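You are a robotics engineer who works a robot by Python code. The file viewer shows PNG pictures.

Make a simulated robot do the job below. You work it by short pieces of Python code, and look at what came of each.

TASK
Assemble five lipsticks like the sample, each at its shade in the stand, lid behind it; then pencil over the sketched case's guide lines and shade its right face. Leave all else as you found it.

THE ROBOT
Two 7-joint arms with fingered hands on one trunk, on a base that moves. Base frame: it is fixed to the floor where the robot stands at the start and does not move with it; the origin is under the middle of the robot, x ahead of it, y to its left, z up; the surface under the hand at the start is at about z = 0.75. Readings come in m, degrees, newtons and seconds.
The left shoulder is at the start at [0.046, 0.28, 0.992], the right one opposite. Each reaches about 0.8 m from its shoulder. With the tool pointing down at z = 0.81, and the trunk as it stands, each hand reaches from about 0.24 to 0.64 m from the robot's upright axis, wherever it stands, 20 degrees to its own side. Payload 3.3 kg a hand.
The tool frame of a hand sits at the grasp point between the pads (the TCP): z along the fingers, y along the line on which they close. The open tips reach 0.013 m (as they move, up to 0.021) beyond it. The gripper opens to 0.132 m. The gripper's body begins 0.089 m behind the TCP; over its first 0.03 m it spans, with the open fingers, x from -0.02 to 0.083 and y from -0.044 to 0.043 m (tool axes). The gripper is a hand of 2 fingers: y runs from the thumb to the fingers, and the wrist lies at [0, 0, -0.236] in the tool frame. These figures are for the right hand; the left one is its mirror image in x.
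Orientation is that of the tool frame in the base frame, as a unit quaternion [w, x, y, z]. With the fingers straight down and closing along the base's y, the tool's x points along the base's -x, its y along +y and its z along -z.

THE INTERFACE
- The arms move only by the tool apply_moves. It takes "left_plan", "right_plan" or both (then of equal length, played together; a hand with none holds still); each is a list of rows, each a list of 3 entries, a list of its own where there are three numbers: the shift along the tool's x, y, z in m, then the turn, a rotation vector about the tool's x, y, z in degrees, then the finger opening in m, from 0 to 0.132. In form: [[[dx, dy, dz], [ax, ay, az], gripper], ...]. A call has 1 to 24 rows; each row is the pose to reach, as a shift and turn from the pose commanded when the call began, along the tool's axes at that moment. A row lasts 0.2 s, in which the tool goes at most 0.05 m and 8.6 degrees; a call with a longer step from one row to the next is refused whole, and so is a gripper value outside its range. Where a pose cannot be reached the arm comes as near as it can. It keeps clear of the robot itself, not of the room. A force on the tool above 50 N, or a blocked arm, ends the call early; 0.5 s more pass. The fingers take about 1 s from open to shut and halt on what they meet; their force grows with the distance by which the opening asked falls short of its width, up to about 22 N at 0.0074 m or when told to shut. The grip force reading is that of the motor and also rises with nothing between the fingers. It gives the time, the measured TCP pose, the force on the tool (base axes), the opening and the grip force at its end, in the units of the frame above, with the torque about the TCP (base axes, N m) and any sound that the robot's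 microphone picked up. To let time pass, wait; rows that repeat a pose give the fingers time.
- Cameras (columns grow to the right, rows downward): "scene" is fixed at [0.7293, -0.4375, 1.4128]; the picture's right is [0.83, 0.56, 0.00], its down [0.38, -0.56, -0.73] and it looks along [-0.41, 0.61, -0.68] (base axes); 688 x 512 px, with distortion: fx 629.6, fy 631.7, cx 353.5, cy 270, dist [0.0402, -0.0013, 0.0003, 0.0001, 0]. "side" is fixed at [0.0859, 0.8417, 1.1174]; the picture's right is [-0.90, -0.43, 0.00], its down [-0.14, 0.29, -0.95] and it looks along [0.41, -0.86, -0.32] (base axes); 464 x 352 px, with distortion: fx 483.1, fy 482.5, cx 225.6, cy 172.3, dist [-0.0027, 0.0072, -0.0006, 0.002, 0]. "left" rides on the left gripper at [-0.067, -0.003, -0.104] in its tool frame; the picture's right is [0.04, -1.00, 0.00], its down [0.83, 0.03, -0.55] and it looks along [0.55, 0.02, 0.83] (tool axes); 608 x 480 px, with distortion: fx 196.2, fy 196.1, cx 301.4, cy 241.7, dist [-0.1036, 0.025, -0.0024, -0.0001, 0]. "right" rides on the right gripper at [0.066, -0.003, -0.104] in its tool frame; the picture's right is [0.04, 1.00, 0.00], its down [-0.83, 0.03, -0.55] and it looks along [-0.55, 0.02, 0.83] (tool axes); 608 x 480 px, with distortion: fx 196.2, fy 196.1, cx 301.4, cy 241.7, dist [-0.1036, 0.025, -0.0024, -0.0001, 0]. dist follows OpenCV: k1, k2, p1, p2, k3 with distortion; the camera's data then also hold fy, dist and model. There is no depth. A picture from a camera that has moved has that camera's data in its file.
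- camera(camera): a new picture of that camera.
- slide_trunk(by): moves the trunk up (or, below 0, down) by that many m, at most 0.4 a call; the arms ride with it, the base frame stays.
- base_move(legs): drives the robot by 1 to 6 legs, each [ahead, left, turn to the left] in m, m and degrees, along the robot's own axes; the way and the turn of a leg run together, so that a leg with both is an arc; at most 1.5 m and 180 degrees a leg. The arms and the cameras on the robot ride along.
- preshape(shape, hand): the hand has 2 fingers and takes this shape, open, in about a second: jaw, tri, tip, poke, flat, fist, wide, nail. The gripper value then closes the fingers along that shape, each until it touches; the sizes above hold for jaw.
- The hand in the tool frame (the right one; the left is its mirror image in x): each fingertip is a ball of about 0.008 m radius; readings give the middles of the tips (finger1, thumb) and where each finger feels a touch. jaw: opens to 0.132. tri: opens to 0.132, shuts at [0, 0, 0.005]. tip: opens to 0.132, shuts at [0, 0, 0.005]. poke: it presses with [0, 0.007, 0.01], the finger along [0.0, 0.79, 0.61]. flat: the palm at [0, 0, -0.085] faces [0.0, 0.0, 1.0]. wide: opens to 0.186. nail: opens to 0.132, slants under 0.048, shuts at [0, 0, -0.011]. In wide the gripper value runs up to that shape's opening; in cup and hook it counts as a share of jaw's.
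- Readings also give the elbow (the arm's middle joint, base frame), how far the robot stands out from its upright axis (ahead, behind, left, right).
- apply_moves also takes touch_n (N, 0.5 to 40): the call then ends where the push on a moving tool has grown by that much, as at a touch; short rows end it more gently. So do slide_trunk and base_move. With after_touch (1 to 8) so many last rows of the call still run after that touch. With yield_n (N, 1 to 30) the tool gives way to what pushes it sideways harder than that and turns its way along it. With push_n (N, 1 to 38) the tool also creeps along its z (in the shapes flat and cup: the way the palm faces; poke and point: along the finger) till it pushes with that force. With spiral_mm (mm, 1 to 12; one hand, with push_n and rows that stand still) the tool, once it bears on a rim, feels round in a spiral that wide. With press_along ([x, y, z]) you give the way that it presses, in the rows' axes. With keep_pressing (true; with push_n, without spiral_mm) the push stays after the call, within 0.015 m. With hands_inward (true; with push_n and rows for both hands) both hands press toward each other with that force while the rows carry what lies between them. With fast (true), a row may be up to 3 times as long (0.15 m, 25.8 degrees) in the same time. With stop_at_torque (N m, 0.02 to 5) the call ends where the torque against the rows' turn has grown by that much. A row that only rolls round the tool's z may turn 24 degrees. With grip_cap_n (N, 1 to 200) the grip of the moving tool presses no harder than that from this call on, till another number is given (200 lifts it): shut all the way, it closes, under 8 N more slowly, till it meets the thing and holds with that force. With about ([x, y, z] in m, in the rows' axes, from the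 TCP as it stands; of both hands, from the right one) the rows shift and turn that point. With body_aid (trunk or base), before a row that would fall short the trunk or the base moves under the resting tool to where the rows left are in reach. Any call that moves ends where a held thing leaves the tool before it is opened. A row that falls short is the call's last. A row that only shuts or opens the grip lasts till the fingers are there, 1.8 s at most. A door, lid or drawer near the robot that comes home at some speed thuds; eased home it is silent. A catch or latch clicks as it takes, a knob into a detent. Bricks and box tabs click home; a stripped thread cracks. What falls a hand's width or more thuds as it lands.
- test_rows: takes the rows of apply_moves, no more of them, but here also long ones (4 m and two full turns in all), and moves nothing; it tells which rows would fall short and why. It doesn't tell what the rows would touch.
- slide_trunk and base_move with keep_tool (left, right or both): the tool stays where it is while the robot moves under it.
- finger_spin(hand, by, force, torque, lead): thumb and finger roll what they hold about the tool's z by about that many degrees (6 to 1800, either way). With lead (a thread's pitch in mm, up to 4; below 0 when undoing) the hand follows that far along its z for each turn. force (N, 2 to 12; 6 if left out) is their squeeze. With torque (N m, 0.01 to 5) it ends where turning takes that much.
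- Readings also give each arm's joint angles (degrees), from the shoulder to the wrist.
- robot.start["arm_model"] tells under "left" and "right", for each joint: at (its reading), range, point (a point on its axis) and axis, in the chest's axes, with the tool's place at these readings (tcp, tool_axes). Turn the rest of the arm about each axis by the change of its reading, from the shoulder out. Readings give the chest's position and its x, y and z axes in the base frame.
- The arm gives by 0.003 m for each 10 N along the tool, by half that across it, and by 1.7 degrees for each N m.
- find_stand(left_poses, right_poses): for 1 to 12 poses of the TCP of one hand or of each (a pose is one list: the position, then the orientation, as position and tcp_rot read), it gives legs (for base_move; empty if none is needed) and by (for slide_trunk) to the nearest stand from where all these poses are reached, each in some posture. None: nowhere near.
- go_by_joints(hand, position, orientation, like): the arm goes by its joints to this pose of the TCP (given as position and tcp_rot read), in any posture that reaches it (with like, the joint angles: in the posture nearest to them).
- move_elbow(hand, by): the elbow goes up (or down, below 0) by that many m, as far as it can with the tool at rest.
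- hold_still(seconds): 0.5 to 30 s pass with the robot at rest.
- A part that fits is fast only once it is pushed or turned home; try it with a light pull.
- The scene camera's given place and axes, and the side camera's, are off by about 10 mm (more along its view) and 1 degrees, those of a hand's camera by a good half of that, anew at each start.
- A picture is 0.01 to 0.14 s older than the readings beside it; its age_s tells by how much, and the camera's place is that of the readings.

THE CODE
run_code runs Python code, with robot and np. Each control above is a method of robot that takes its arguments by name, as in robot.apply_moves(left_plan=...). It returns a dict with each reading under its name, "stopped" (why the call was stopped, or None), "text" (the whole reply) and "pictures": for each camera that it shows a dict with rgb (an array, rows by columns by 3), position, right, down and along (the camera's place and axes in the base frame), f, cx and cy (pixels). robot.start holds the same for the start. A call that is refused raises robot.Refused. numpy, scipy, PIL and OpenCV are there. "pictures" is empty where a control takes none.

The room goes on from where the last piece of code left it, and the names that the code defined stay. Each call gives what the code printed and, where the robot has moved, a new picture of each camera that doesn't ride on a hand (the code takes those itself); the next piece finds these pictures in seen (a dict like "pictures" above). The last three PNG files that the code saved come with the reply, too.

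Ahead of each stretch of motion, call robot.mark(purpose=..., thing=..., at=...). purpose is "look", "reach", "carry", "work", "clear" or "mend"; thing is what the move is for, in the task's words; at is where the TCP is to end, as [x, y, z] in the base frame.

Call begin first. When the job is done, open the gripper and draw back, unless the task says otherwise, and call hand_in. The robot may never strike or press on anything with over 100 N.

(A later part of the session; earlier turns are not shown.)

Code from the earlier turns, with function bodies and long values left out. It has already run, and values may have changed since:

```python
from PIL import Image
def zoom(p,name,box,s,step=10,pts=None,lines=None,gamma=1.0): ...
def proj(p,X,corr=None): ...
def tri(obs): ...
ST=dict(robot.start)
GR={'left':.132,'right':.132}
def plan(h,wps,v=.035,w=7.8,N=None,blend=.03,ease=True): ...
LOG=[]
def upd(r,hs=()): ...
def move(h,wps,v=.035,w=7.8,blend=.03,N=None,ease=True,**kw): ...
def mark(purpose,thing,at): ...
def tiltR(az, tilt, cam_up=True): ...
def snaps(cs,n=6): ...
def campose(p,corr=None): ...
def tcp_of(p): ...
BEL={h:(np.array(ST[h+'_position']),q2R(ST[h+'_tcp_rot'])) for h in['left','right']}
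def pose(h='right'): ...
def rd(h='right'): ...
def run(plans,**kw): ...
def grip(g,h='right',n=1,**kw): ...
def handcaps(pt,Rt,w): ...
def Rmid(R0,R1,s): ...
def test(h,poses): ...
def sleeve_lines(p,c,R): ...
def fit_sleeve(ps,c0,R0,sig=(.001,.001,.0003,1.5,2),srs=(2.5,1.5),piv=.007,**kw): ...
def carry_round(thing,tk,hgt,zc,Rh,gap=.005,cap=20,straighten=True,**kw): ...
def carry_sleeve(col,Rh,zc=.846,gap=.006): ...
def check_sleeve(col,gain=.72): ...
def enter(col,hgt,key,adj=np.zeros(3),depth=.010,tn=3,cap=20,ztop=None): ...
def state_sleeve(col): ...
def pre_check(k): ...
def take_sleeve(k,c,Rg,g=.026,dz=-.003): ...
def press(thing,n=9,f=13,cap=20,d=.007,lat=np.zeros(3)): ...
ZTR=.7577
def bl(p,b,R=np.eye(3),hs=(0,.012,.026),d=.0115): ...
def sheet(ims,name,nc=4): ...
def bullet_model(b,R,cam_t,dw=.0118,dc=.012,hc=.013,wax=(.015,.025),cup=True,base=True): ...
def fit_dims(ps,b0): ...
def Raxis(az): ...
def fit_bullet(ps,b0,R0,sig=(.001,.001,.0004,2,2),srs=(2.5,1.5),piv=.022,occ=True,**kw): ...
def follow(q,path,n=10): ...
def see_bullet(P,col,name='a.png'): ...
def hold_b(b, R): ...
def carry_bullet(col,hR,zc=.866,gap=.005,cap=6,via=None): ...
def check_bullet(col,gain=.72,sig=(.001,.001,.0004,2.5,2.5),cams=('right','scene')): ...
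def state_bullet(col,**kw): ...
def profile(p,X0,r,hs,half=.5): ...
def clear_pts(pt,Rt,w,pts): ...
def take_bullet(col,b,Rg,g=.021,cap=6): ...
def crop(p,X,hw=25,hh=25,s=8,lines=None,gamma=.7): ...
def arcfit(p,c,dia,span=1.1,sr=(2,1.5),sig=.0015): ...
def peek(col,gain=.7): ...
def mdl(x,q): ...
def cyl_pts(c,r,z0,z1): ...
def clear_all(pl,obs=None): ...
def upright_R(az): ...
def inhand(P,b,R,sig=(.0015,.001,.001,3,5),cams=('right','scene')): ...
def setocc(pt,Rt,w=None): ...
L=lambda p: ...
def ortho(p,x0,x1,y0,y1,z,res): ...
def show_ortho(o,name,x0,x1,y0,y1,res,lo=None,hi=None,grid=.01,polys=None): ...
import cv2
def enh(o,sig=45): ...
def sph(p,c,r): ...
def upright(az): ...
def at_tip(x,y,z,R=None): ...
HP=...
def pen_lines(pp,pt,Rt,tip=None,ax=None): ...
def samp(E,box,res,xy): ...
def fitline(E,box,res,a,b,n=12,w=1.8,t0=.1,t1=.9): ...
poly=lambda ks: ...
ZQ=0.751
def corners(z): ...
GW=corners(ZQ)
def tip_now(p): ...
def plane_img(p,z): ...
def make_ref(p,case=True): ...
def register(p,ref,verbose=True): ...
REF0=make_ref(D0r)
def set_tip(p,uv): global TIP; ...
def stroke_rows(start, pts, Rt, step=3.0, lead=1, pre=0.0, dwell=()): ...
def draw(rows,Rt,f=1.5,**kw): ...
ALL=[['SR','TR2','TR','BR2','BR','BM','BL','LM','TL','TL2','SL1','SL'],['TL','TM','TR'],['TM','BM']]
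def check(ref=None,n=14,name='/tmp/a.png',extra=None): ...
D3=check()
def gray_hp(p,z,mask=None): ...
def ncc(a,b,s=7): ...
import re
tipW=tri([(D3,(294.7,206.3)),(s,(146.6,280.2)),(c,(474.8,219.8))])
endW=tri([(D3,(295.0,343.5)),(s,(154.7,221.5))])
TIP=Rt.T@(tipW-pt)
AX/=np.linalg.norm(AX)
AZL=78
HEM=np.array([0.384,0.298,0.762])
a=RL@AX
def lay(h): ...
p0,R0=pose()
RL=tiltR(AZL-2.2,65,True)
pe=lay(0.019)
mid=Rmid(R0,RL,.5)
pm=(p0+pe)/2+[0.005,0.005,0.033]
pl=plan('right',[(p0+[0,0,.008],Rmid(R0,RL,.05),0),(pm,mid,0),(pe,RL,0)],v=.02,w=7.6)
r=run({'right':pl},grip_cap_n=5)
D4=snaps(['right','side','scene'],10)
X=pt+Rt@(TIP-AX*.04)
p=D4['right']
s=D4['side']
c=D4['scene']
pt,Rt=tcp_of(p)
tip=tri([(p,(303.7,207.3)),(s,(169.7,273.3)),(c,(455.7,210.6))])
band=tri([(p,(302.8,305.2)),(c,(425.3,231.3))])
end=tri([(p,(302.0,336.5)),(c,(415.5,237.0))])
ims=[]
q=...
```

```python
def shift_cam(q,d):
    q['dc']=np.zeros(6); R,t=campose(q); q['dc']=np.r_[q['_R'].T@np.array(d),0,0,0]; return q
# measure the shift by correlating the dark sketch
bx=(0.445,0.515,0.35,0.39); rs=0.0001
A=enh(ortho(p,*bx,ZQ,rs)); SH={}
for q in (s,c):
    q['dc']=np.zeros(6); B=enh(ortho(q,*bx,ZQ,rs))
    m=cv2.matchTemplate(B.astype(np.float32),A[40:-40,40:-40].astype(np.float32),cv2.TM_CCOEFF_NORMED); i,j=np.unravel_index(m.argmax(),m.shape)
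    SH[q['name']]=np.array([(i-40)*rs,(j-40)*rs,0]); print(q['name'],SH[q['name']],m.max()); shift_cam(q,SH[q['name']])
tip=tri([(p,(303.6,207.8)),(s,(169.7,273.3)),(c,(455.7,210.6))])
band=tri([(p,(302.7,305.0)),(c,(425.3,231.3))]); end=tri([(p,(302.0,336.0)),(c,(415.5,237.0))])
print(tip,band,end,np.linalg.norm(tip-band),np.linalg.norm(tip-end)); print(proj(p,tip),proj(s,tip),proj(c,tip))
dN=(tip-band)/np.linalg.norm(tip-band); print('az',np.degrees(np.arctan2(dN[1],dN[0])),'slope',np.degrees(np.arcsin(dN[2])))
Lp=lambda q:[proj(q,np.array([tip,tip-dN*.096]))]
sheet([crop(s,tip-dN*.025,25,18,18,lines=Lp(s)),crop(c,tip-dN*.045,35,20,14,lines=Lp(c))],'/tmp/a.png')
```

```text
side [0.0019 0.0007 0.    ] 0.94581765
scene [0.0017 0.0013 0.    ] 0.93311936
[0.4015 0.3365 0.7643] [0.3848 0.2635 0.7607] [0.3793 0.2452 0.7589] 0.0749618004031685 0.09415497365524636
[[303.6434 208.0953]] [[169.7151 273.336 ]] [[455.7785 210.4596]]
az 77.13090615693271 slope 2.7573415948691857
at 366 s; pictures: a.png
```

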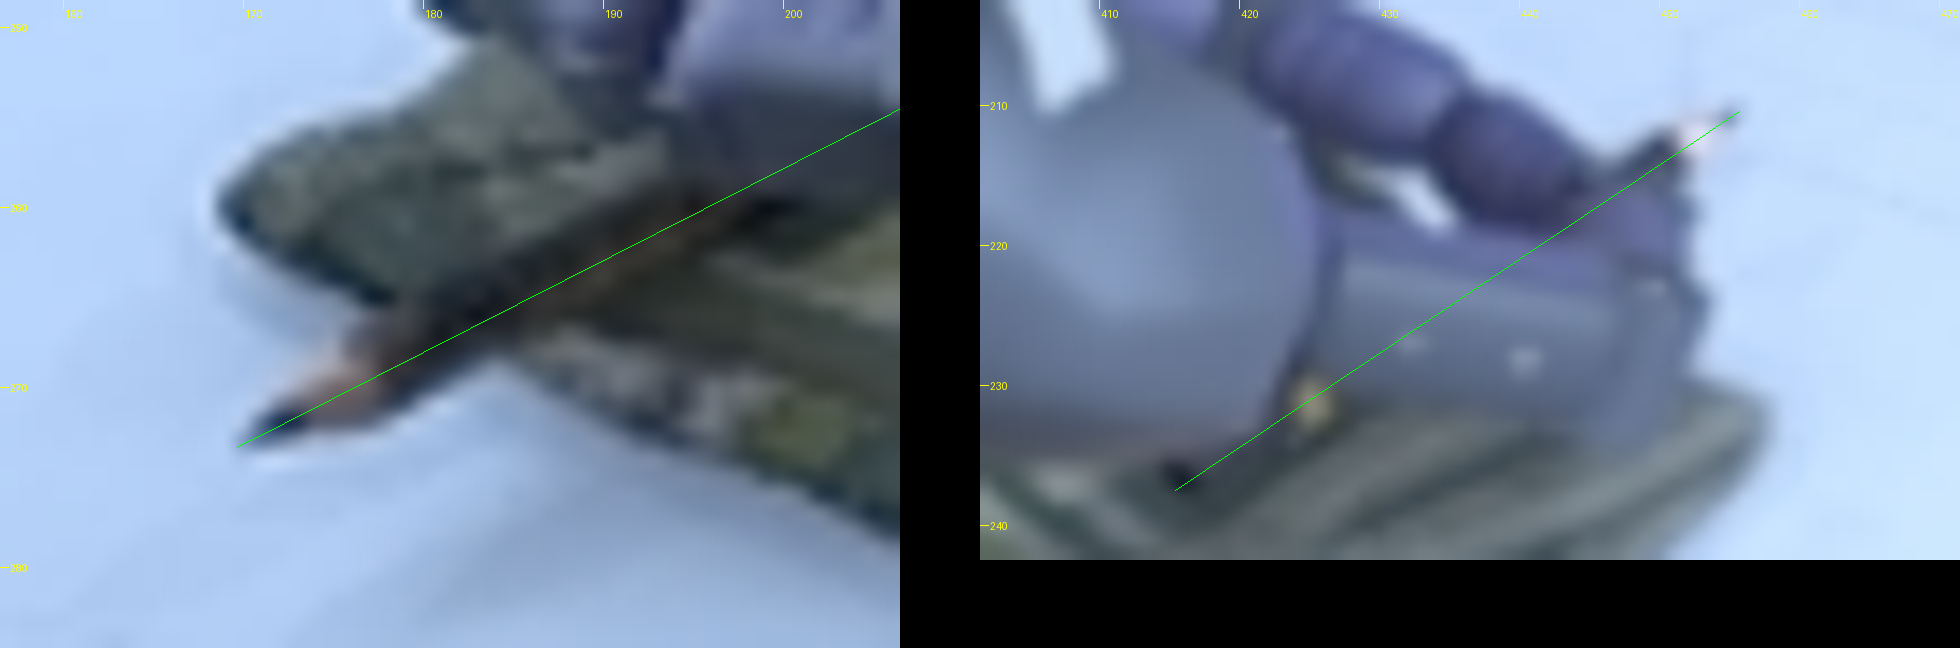

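View /tmp/a.png

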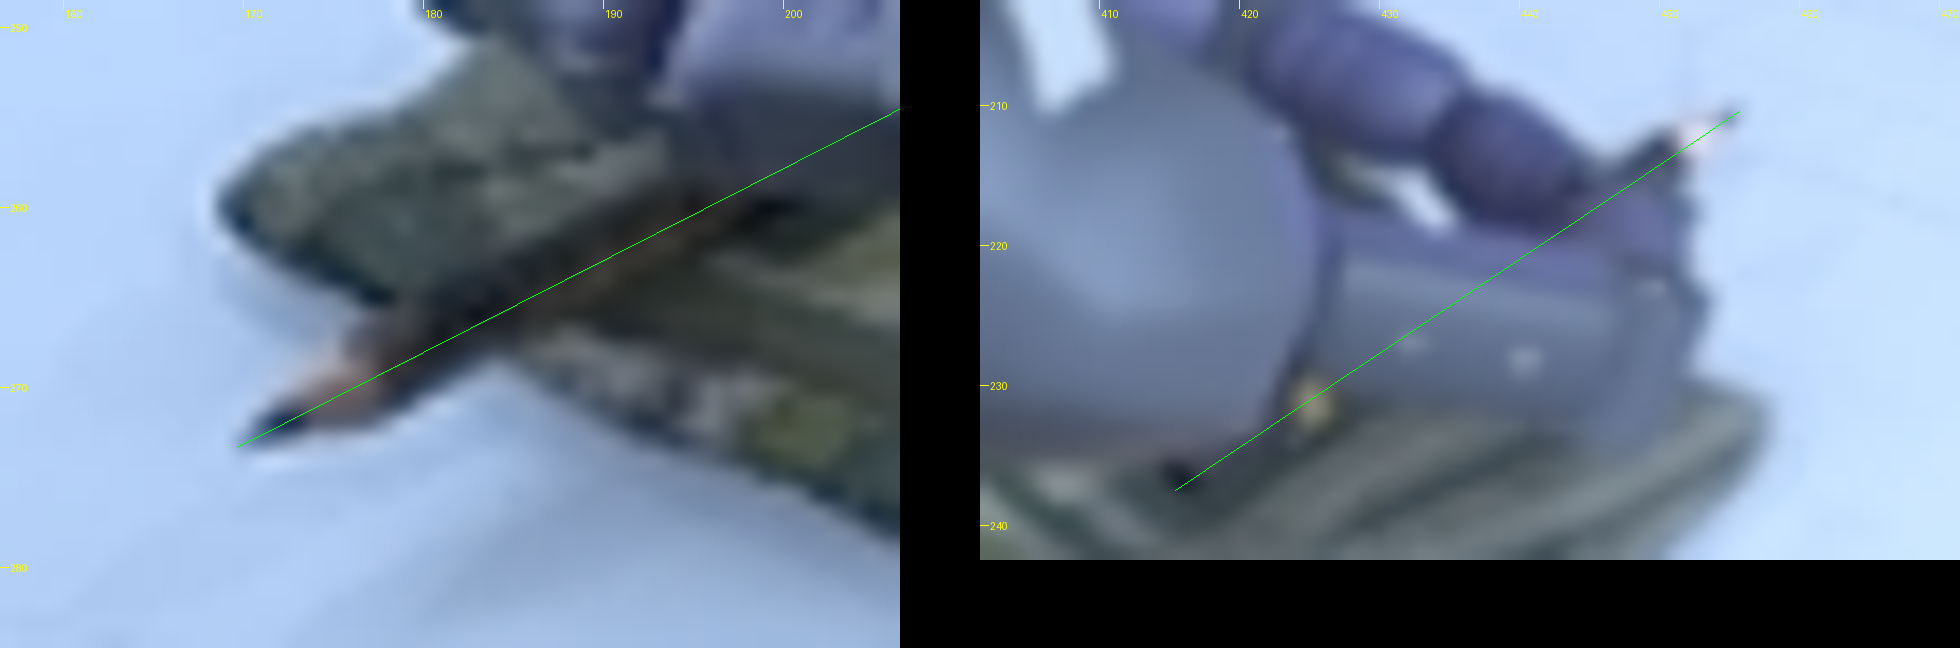

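```python
TN1=tip.copy(); dN1=dN.copy()
BEL['right']=(pt.copy(),Rt.copy()); GR['right']=0.0
RG=tiltR(77.1,59,True); JC=np.array([0,-.0004,.0052]); LG=0.023
pg=TN1-dN1*LG-RG@JC; print(pg)
for w in (.022,.006):
    Cc,Bb=handcaps(pg,RG,w); print([ (round((min(a[2],b[2])-r_-.751)*1000,1)) for a,b,r_ in Cc+Bb],[round(float((TN1-b)@dN1)*1000) for a,b,r_ in Cc])
print(test('right',[(pg+[0,0,.022],RG),(pg,RG)]))
mark('reach','pencil',pg)
r=move('right',[(pg+[0,0,.022],RG,.04)],v=.012,w=4)
r=robot.preshape(shape='jaw',hand='right'); upd(r,['right']); GR['right']=.132
pl=plan('right',[(pg+[0,0,.020],RG,.05),(pg+[0,0,.008],RG,.024)],N=6); 
pl=[(p_,R_,g_) for (p_,R_,_),g_ in zip(pl,[.10,.07,.045,.03,.024,.024])]
r=run({'right':pl})
D5=snaps(['right','side','scene'],12)
p=D5['right']; register(p,REF0); pt,Rt=tcp_of(p); print(pt,pose()[0],ST['right_fingertips'])
s=shift_cam(D5['side'],SH['side']); c=shift_cam(D5['scene'],SH['scene'])
Lp=lambda q:[proj(q,np.array([TN1,TN1-dN1*.096]))]
zoom(p,'/tmp/a.png',(240,195,350,375),6,step=10,gamma=.7,lines=Lp(p))
tips=[pt+Rt@np.array(v) for v in ST['right_fingertips']]
sheet([crop(s,TN1-dN1*.025,35,28,14,lines=Lp(s)+[proj(s,np.array(tips))]),crop(c,TN1-dN1*.035,35,28,14,lines=Lp(c)+[proj(c,np.array(tips))])],'/tmp/b.png')
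```

```text
[0.3958 0.3097 0.7658]
[np.float64(3.3), np.float64(6.9), np.float64(24.0), np.float64(2.3), np.float64(9.8), np.float64(25.5), np.float64(111.8), np.float64(94.9), np.float64(44.1), np.float64(47.0)] [31, 61, 102, 37, 64, 102]
[np.float64(3.3), np.float64(6.9), np.float64(24.0), np.float64(2.3), np.float64(9.8), np.float64(25.5), np.float64(111.8), np.float64(94.9), np.float64(44.1), np.float64(47.0)] [31, 61, 102, 37, 64, 102]
every row is in reach
[right] t=367.6 p=[0.3953 0.3109 0.7891] err=[-0.5  1.2  1.3] er=[ 0.  -0.   0.1] F=[0.3, 0.2, -0.9] w=0.0386 gf=0.1 j=[26, 55, -82, 98, 6, 2, 133] stop=None
[right] t=368.5 p=[0.3954 0.311  0.7892] F=[0.0, 1.3, 0.6] w=0.1267 gf=0.1 j=[25.7, 55.0, -81.8, 98.1, 5.9, 2.1, 132.6] stop=None
[right] t=370.2 p=[0.3939 0.311  0.775 ] err=[-1.9  1.3  1.2] er=[ 0.1 -0.1 -0. ] F=[0.8, -0.1, -0.2] w=0.0391 gf=0.0 j=[25, 53, -82, 94, 6, 4, 132] stop=None
dc mm [0.36 0.77 1.43] deg [0.15 0.   0.12] rms 6.33 n 8022
[0.396  0.3106 0.7746] [0.3958 0.3097 0.7738] [[0.0, 0.0221, 0.0049], [0.0, -0.0321, 0.0041]]
at 370 s; pictures: scene, side, a.png, b.png
```

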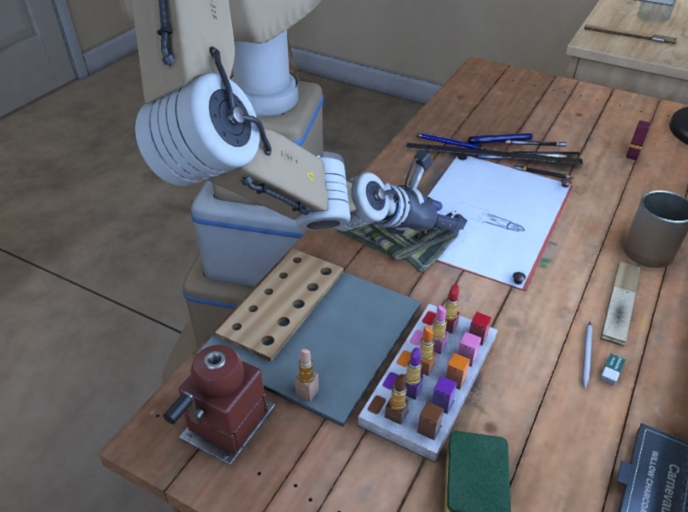

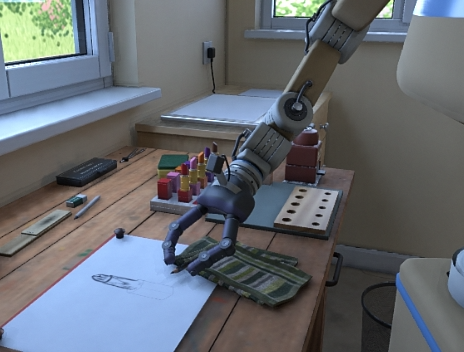

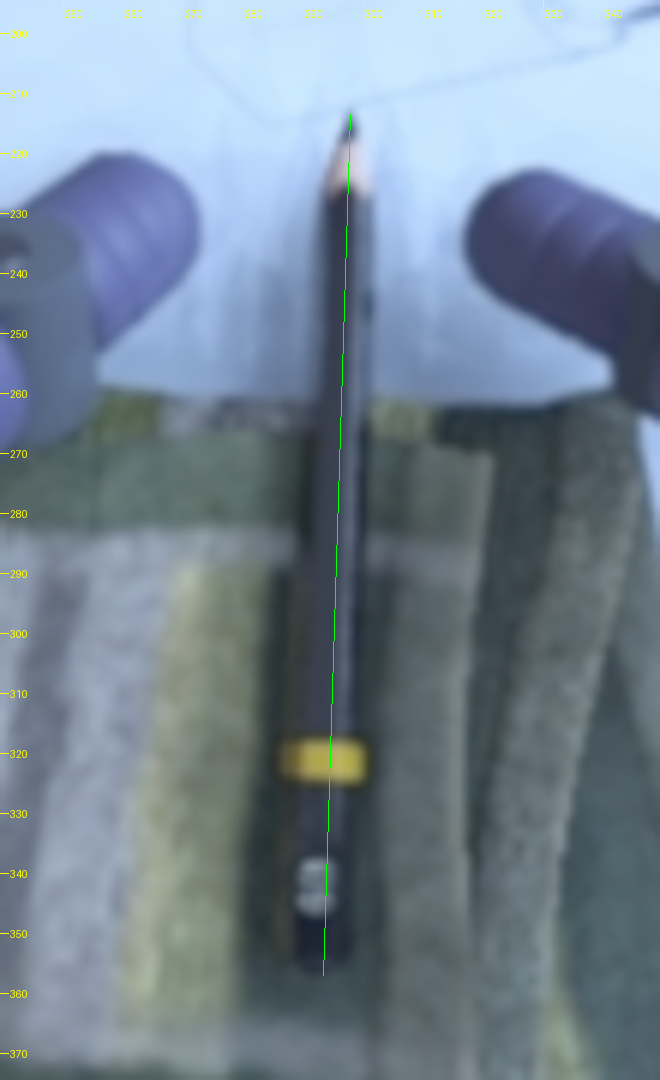

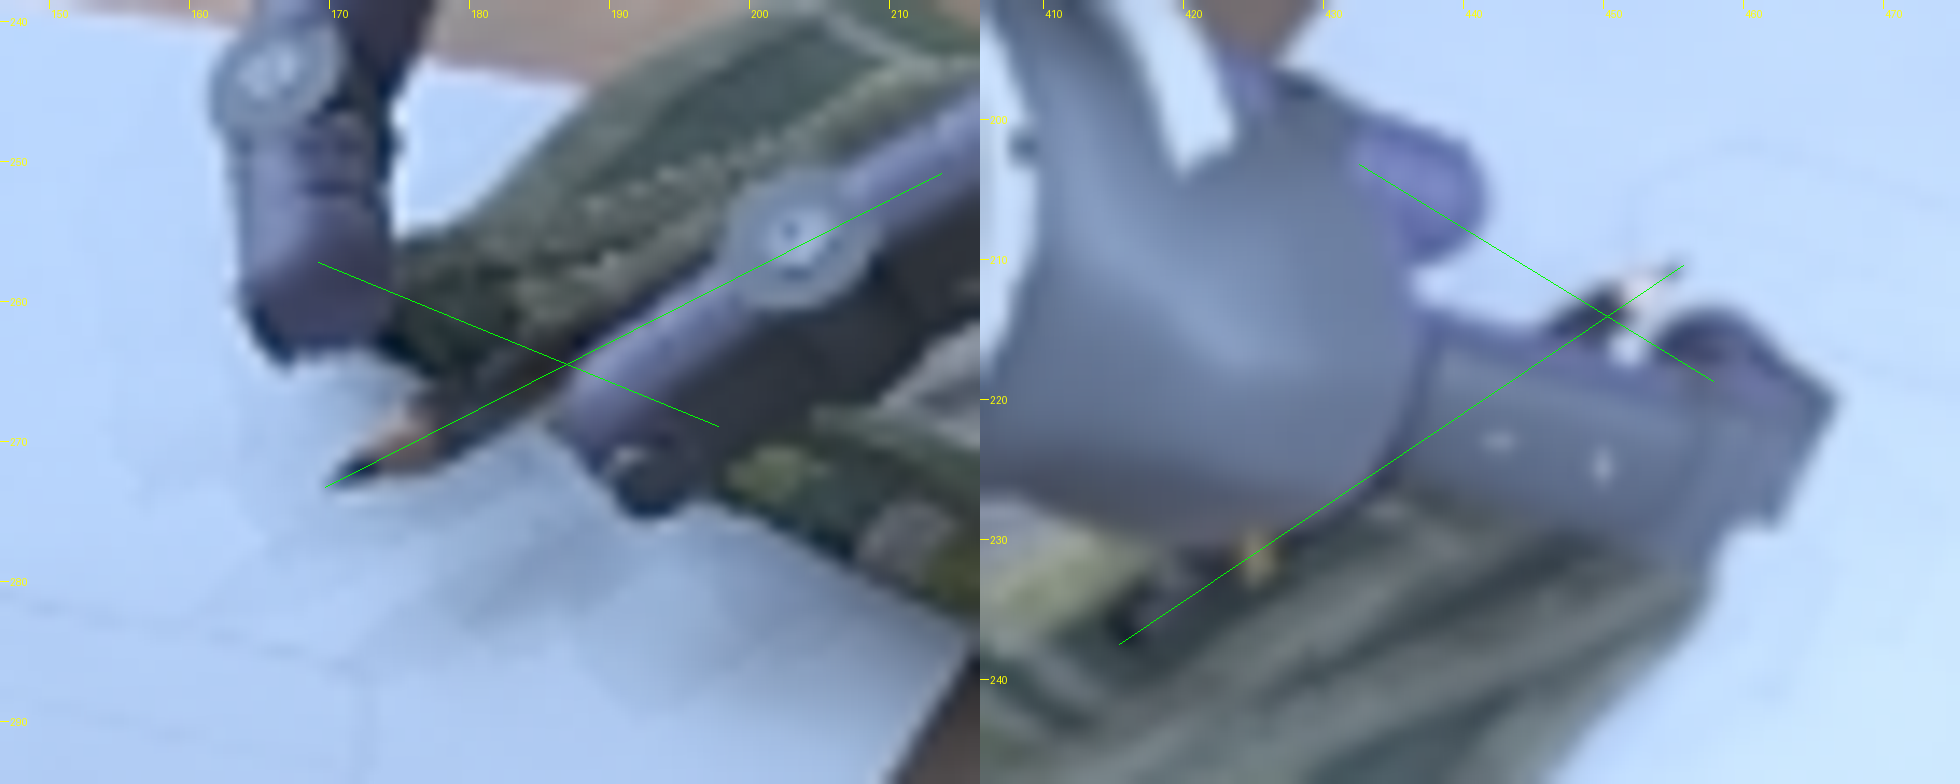

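```python
b,Rb=pose(); BEL['right']=(b+.75*(pt-b),Rb)
r=move('right',[(pg,RG,.014)],v=.004)
def look_pen(name='/tmp/a.png'):
    D=snaps(['right','side','scene'],12)
    p=D['right']; register(p,REF0); pt,Rt=tcp_of(p); print('true',pt,'want',pg,'d',(pt-pg)*1000,ST['right_fingertips'])
    s=shift_cam(D['side'],SH['side']); c=shift_cam(D['scene'],SH['scene'])
    tips=[pt+Rt@np.array(v) for v in ST['right_fingertips']]
    zoom(p,'/tmp/_a.bmp',(260,195,330,365),6,step=10,gamma=.7,lines=Lp(p)+[proj(p,np.array(tips))])
    sheet([Image.open('/tmp/_a.bmp'),crop(s,TN1-dN1*.025,30,28,14,lines=Lp(s)+[proj(s,np.array(tips))]),crop(c,TN1-dN1*.025,25,28,14,lines=Lp(c)+[proj(c,np.array(tips))])],name)
    return D
D6=look_pen()
```

```text
[right] t=371.6 p=[0.3949 0.3093 0.7663] err=[-0.9 -0.4  0.5] er=[ 0.  -0.   0.1] F=[0.0, -0.2, 0.3] w=0.0147 gf=0.0 j=[24, 52, -82, 92, 7, 5, 132] stop=None
dc mm [ 1.12 -0.24  0.73] deg [0.1  0.02 0.12] rms 6.15 n 8369
true [0.3957 0.3093 0.7657] want [0.3958 0.3097 0.7658] d [-0.1226 -0.4035 -0.1894] [[0.0004, 0.0139, 0.0052], [-0.0004, -0.0156, 0.0037]]
at 372 s; pictures: scene, side
```

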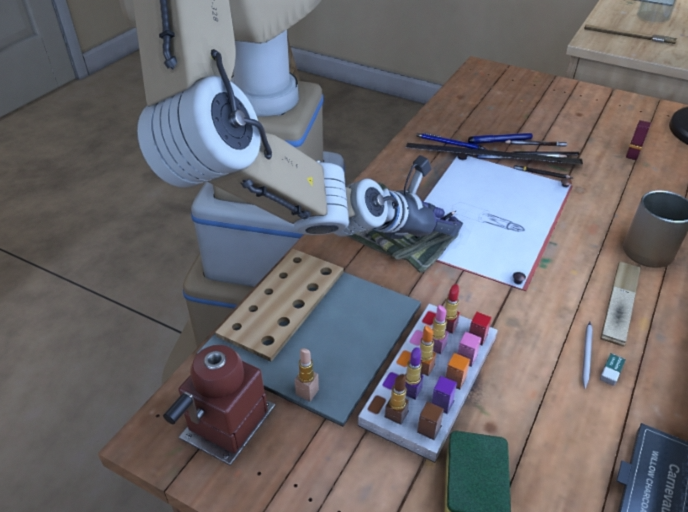

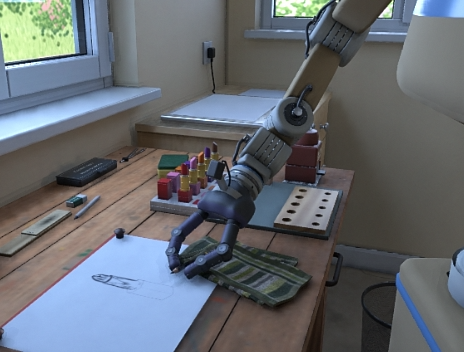

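View /tmp/a.png

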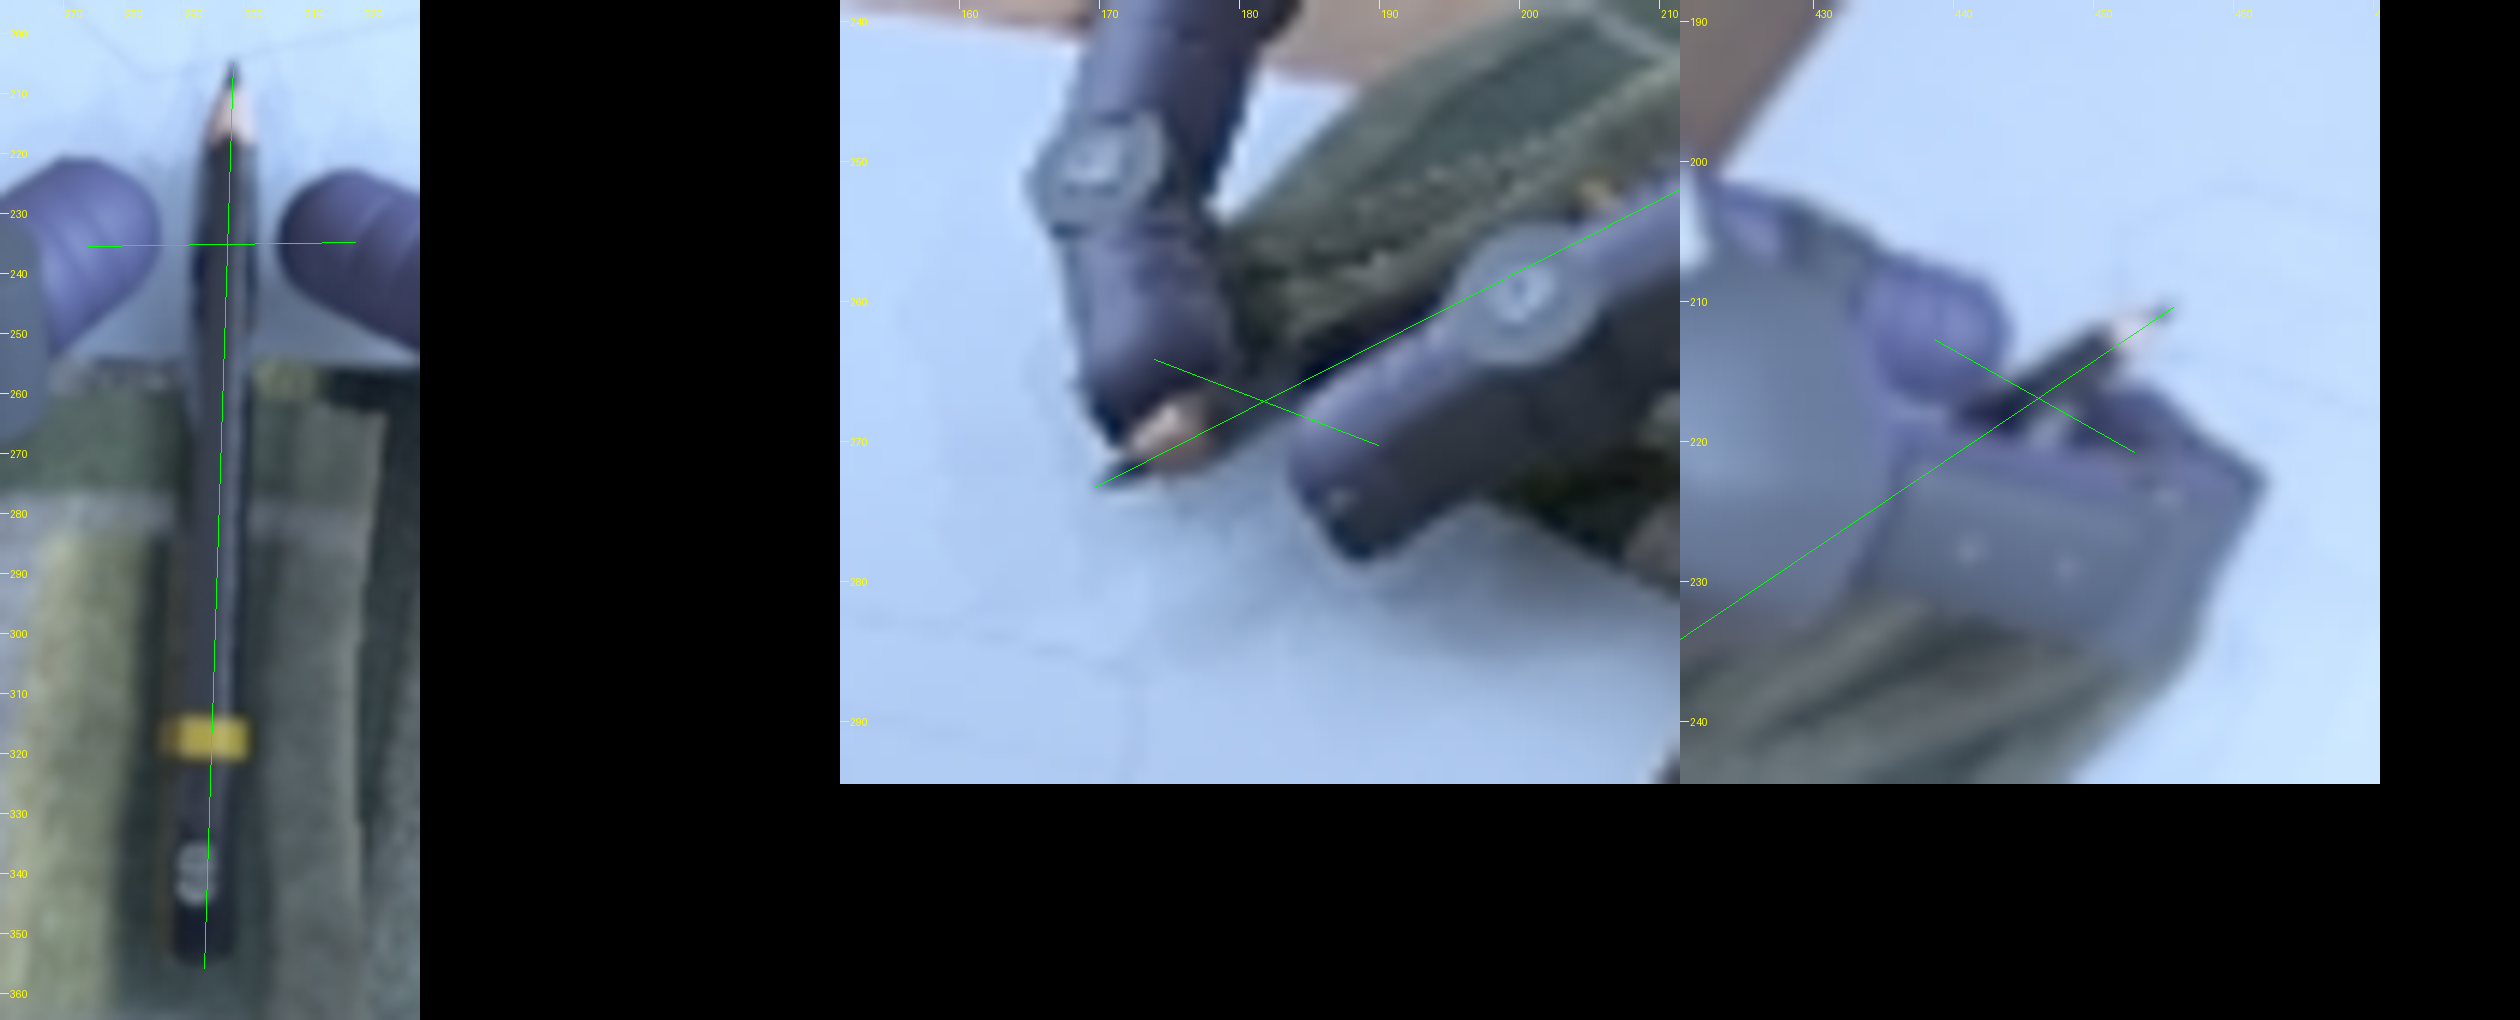

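```python
r=grip(0.0,grip_cap_n=5)
def wedge(r,ax):
    px=np.array([ax[2],0,-ax[0]]); out=[]
    for t_,f_ in zip(r['right_touch'],r['right_fingertips']):
        d=(np.array(t_)-np.array(f_))*1000; out.append((round(d@px,1),round(d@ax,1),round(d[1],1)))
    return out
AXg=RG.T@dN1; print(AXg,r.get('right_touch'),r['right_fingertips']); print('perp, along, y',wedge(r,AXg))
D7=look_pen('/tmp/b.png')
```

```text
[right] t=372.7 p=[0.3948 0.3094 0.7664] err=[-1.  -0.3  0.6] er=[ 0.  -0.   0.1] F=[0.4, 0.0, 0.0] w=0.0054 gf=5.1 j=[24, 52, -82, 92, 7, 5, 132] stop=None
[ 0.5557 -0.0005  0.8314] [[0.0018, 0.0029, 0.0031], [0.0017, -0.0059, 0.0041]] [[0.0001, 0.0077, 0.0051], [0.0001, -0.011, 0.004]]
perp, along, y [(np.float64(2.5), np.float64(-0.7), np.float64(-4.8)), (np.float64(1.3), np.float64(1.0), np.float64(5.1))]
dc mm [ 1.42 -0.11  0.71] deg [ 0.12 -0.06  0.12] rms 6.1 n 8364
true [0.3956 0.3093 0.7658] want [0.3958 0.3097 0.7658] d [-0.1448 -0.3965 -0.0021] [[0.0001, 0.0077, 0.0051], [0.0001, -0.011, 0.004]]
at 373 s; pictures: scene, side
```

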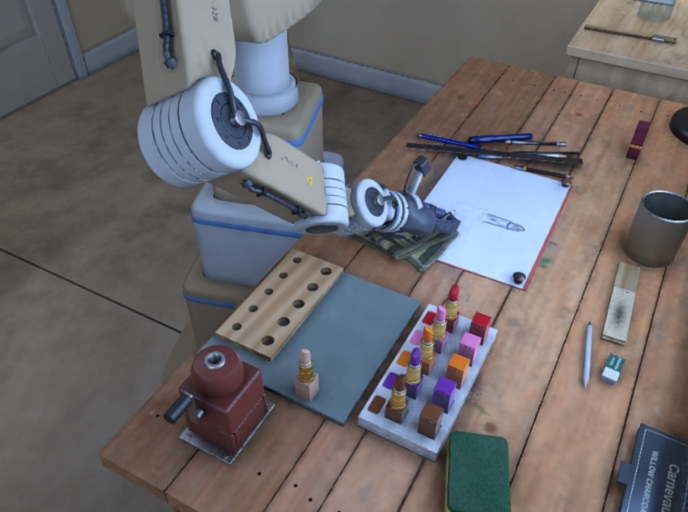

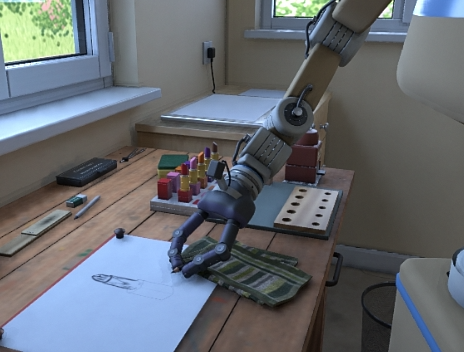

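View /tmp/b.png

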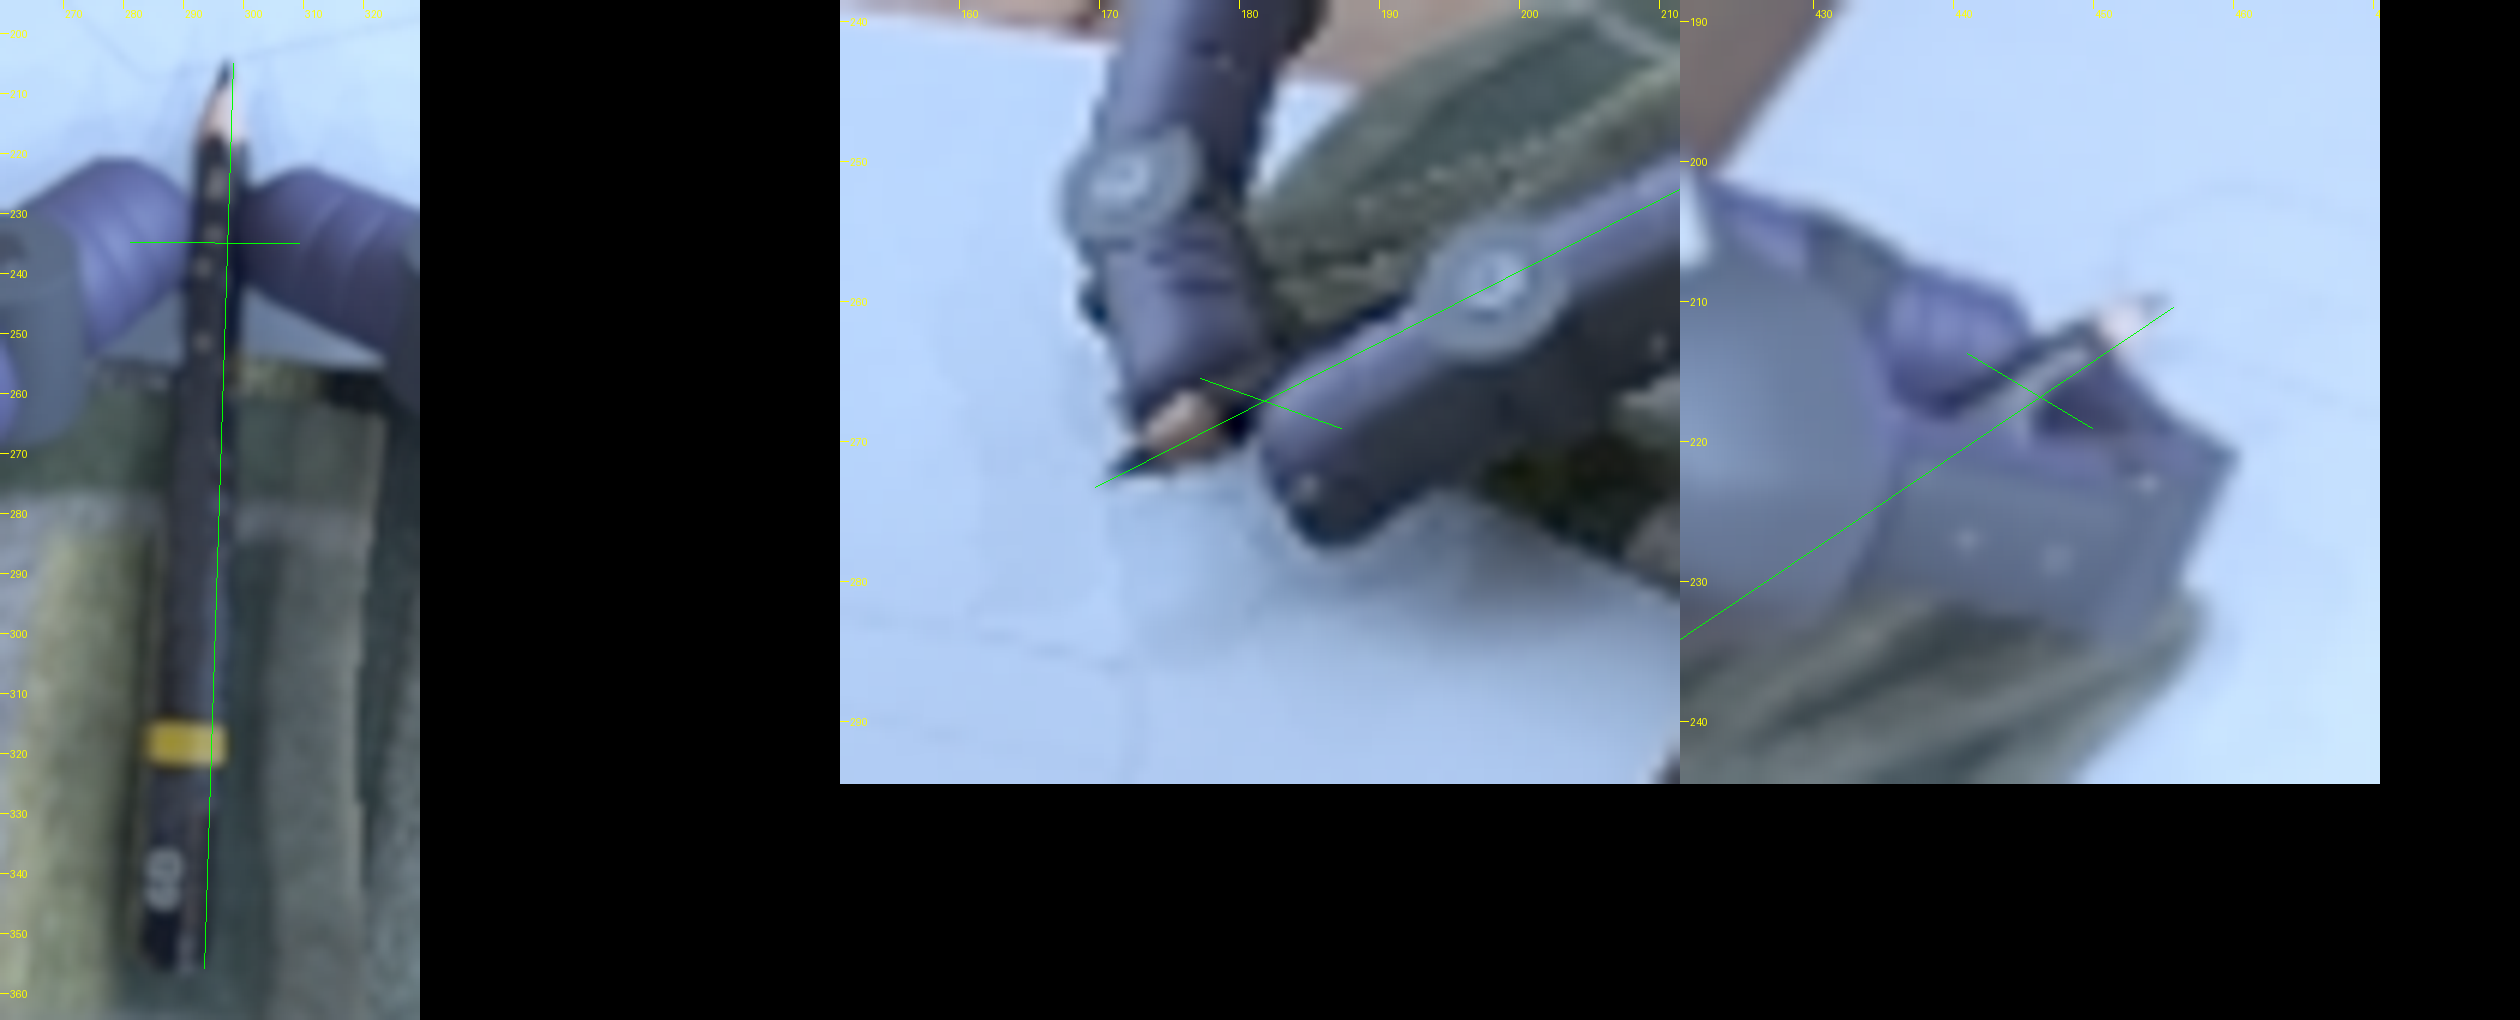

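```python
for i in range(3):
    r=robot.camera(camera='right'); print([k for k in r.keys() if 'touch' in k or 'fingertips' in k], r.get('right_touch'), r.get('right_fingertips'))
# history: touch offsets for objects known to be centred or not
rec=[]
for t in LOG:
    g=lambda k:(re.search(r'^'+k+r': (.*)$',t,re.M) or [None,None])[1]
    if g('right_touch') and g('right_shape')=='jaw':
        T__=eval(g('right_touch')); F__=eval(g('right_fingertips'))
        if len(T__)==2 and all(x is not None for x in T__): rec.append([float(g('time')),float(g('right_gripper_width'))*1000,float(g('right_gripper_force'))]+list((np.array(T__)-np.array(F__)).ravel()*1000))
rec=np.array(rec); np.set_printoptions(linewidth=200)
print(len(rec)); print(np.round(rec[rec[:,0]<150][:,3:].mean(0),2),np.round(rec[rec[:,0]<150][:,3:].std(0),2))
print(np.round(rec[rec[:,0]>220],1))
```

```text
[] None None
[] None None
[] None None
Traceback (most recent call last):
  File "code197", line 8, in <module>
    T__=eval(g('right_touch')); F__=eval(g('right_fingertips'))
  File "<string>", line 1
    [-, [-0.0052, -0.0231, 0.0156]]
      ^
SyntaxError: invalid syntax
at 373 s; pictures: none, as the robot has not moved
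```

```python
rec=[]
for t in LOG:
    g=lambda k:(re.search(r'^'+k+r': (.*)$',t,re.M) or [None,None])[1]
    if g('right_touch') and g('right_shape')=='jaw':
        try: T__=eval(g('right_touch')); F__=eval(g('right_fingertips'))
        except: continue
        rec.append([float(g('time')),float(g('right_gripper_width'))*1000,float(g('right_gripper_force'))]+list((np.array(T__)-np.array(F__)).ravel()*1000))
rec=np.array(rec); np.set_printoptions(linewidth=200)
print(len(rec)); print(np.round(rec[rec[:,0]<150][:,3:].mean(0),2),np.round(rec[rec[:,0]<150][:,3:].std(0),2))
print(np.round(rec[rec[:,0]>220],1))
```

```text
91
[-0.19 -5.56 -0.07  0.03  5.89  0.04] [0.6  0.75 0.65 0.64 0.71 0.82]
[[221.2   9.1   6.1   0.2  -5.7  -0.3   0.8   6.3  -0.5]
 [222.8   8.8   6.9   1.3  -4.4  -0.6   0.7   5.3  -0.3]
 [224.4   8.2   9.9   1.3  -4.7   1.    0.8   5.6  -1. ]
 [230.9   7.6   5.7   0.8  -5.9   0.1   0.5   5.8  -1.8]
 [233.3   7.6   5.9   0.3  -5.6   0.1   0.    6.6   0.9]
 [234.9   8.5   6.4  -0.7  -5.2   0.5   0.9   5.2   0.6]
 [237.7   8.5   6.3   0.1  -4.9   0.    0.8   5.9  -0.3]
 [239.    7.3   8.   -0.1  -6.2   0.4  -0.7   4.7   0.1]
 [246.    7.9   6.6   0.6  -6.3   0.2   0.4   5.4   0. ]
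 [249.    8.2   5.8  -0.1  -6.    0.3   0.4   6.4   1.7]
 [250.1   8.3   6.2   0.6  -6.2   0.3  -0.4   6.5   0.8]
 [252.1   8.6   5.9   1.   -6.1  -0.2   0.4   6.9   0.4]
 [254.3   8.6   6.    0.3  -6.2  -0.6  -0.1   6.   -0.4]
 [255.    8.5   5.5   0.6  -6.7  -0.7   0.3   7.1   0.6]
 [255.5   8.5   5.8   0.5  -6.6  -0.9   0.1   6.2   1.2]
 [257.8   8.8   5.8   0.3  -7.2   0.4   0.5   6.    1.3]
 [259.    8.8   6.7  -0.7  -5.1  -1.4   0.5   6.1   0.5]
 [266.2   6.5   5.5  -0.1  -4.4   0.4  -0.8   6.7  -0.3]
 [269.3   4.5   6.   -1.3  -5.1   0.4  -0.5   5.3   0.5]
 [271.9   4.5   5.6  -0.8  -5.5   0.2  -1.4   5.1  -0.2]
 [272.9   5.1   7.3  -0.5  -3.8   0.1  -1.2   5.6  -0.3]
 [280.4   7.1   0.   -1.7  -6.8   1.   -4.8  -1.7   8.7]
 [282.7   5.7   2.3  -2.1  -5.7   0.8  -2.3   7.8   3. ]
 [372.7   5.4   5.1   1.7  -4.8  -2.    1.6   5.1   0.1]]
at 373 s; pictures: none, as the robot has not moved
```

```python
b,Rb=pose()
up=RG@np.array([AXg[2],0,-AXg[0]])*.0021
r=run({'right':[(b,Rb,.011),(b+up*.5,Rb,.011),(b+up,Rb,.011),(b+up,Rb,.011),(b+up,Rb,0.0)]},grip_cap_n=6)
print(r.get('right_touch'),r['right_fingertips']); print('perp, along, y',wedge(r,AXg))
D8=look_pen('/tmp/b.png')
```

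```text
[right] t=375.0 p=[0.3951 0.3098 0.7689] err=[-0.7  0.2  1. ] er=[ 0.  -0.   0.1] F=[-0.3, 0.5, 0.3] w=0.0038 gf=5.8 j=[24, 52, -82, 93, 7, 5, 132] stop=None
[[-0.0009, 0.0039, 0.0062], [-0.0007, -0.0034, 0.0043]] [[0.0, 0.0102, 0.0053], [0.0002, -0.0094, 0.0035]]
perp, along, y [(np.float64(-1.2), np.float64(0.3), np.float64(-6.3)), (np.float64(-1.2), np.float64(0.2), np.float64(6.0))]
dc mm [ 1.15  0.26 -0.09] deg [0.05 0.15 0.15] rms 6.16 n 8305
true [0.3958 0.3098 0.768 ] want [0.3958 0.3097 0.7658] d [0.024  0.1273 2.1212] [[0.0, 0.0102, 0.0053], [0.0002, -0.0094, 0.0035]]
at 375 s; pictures: scene, side
```

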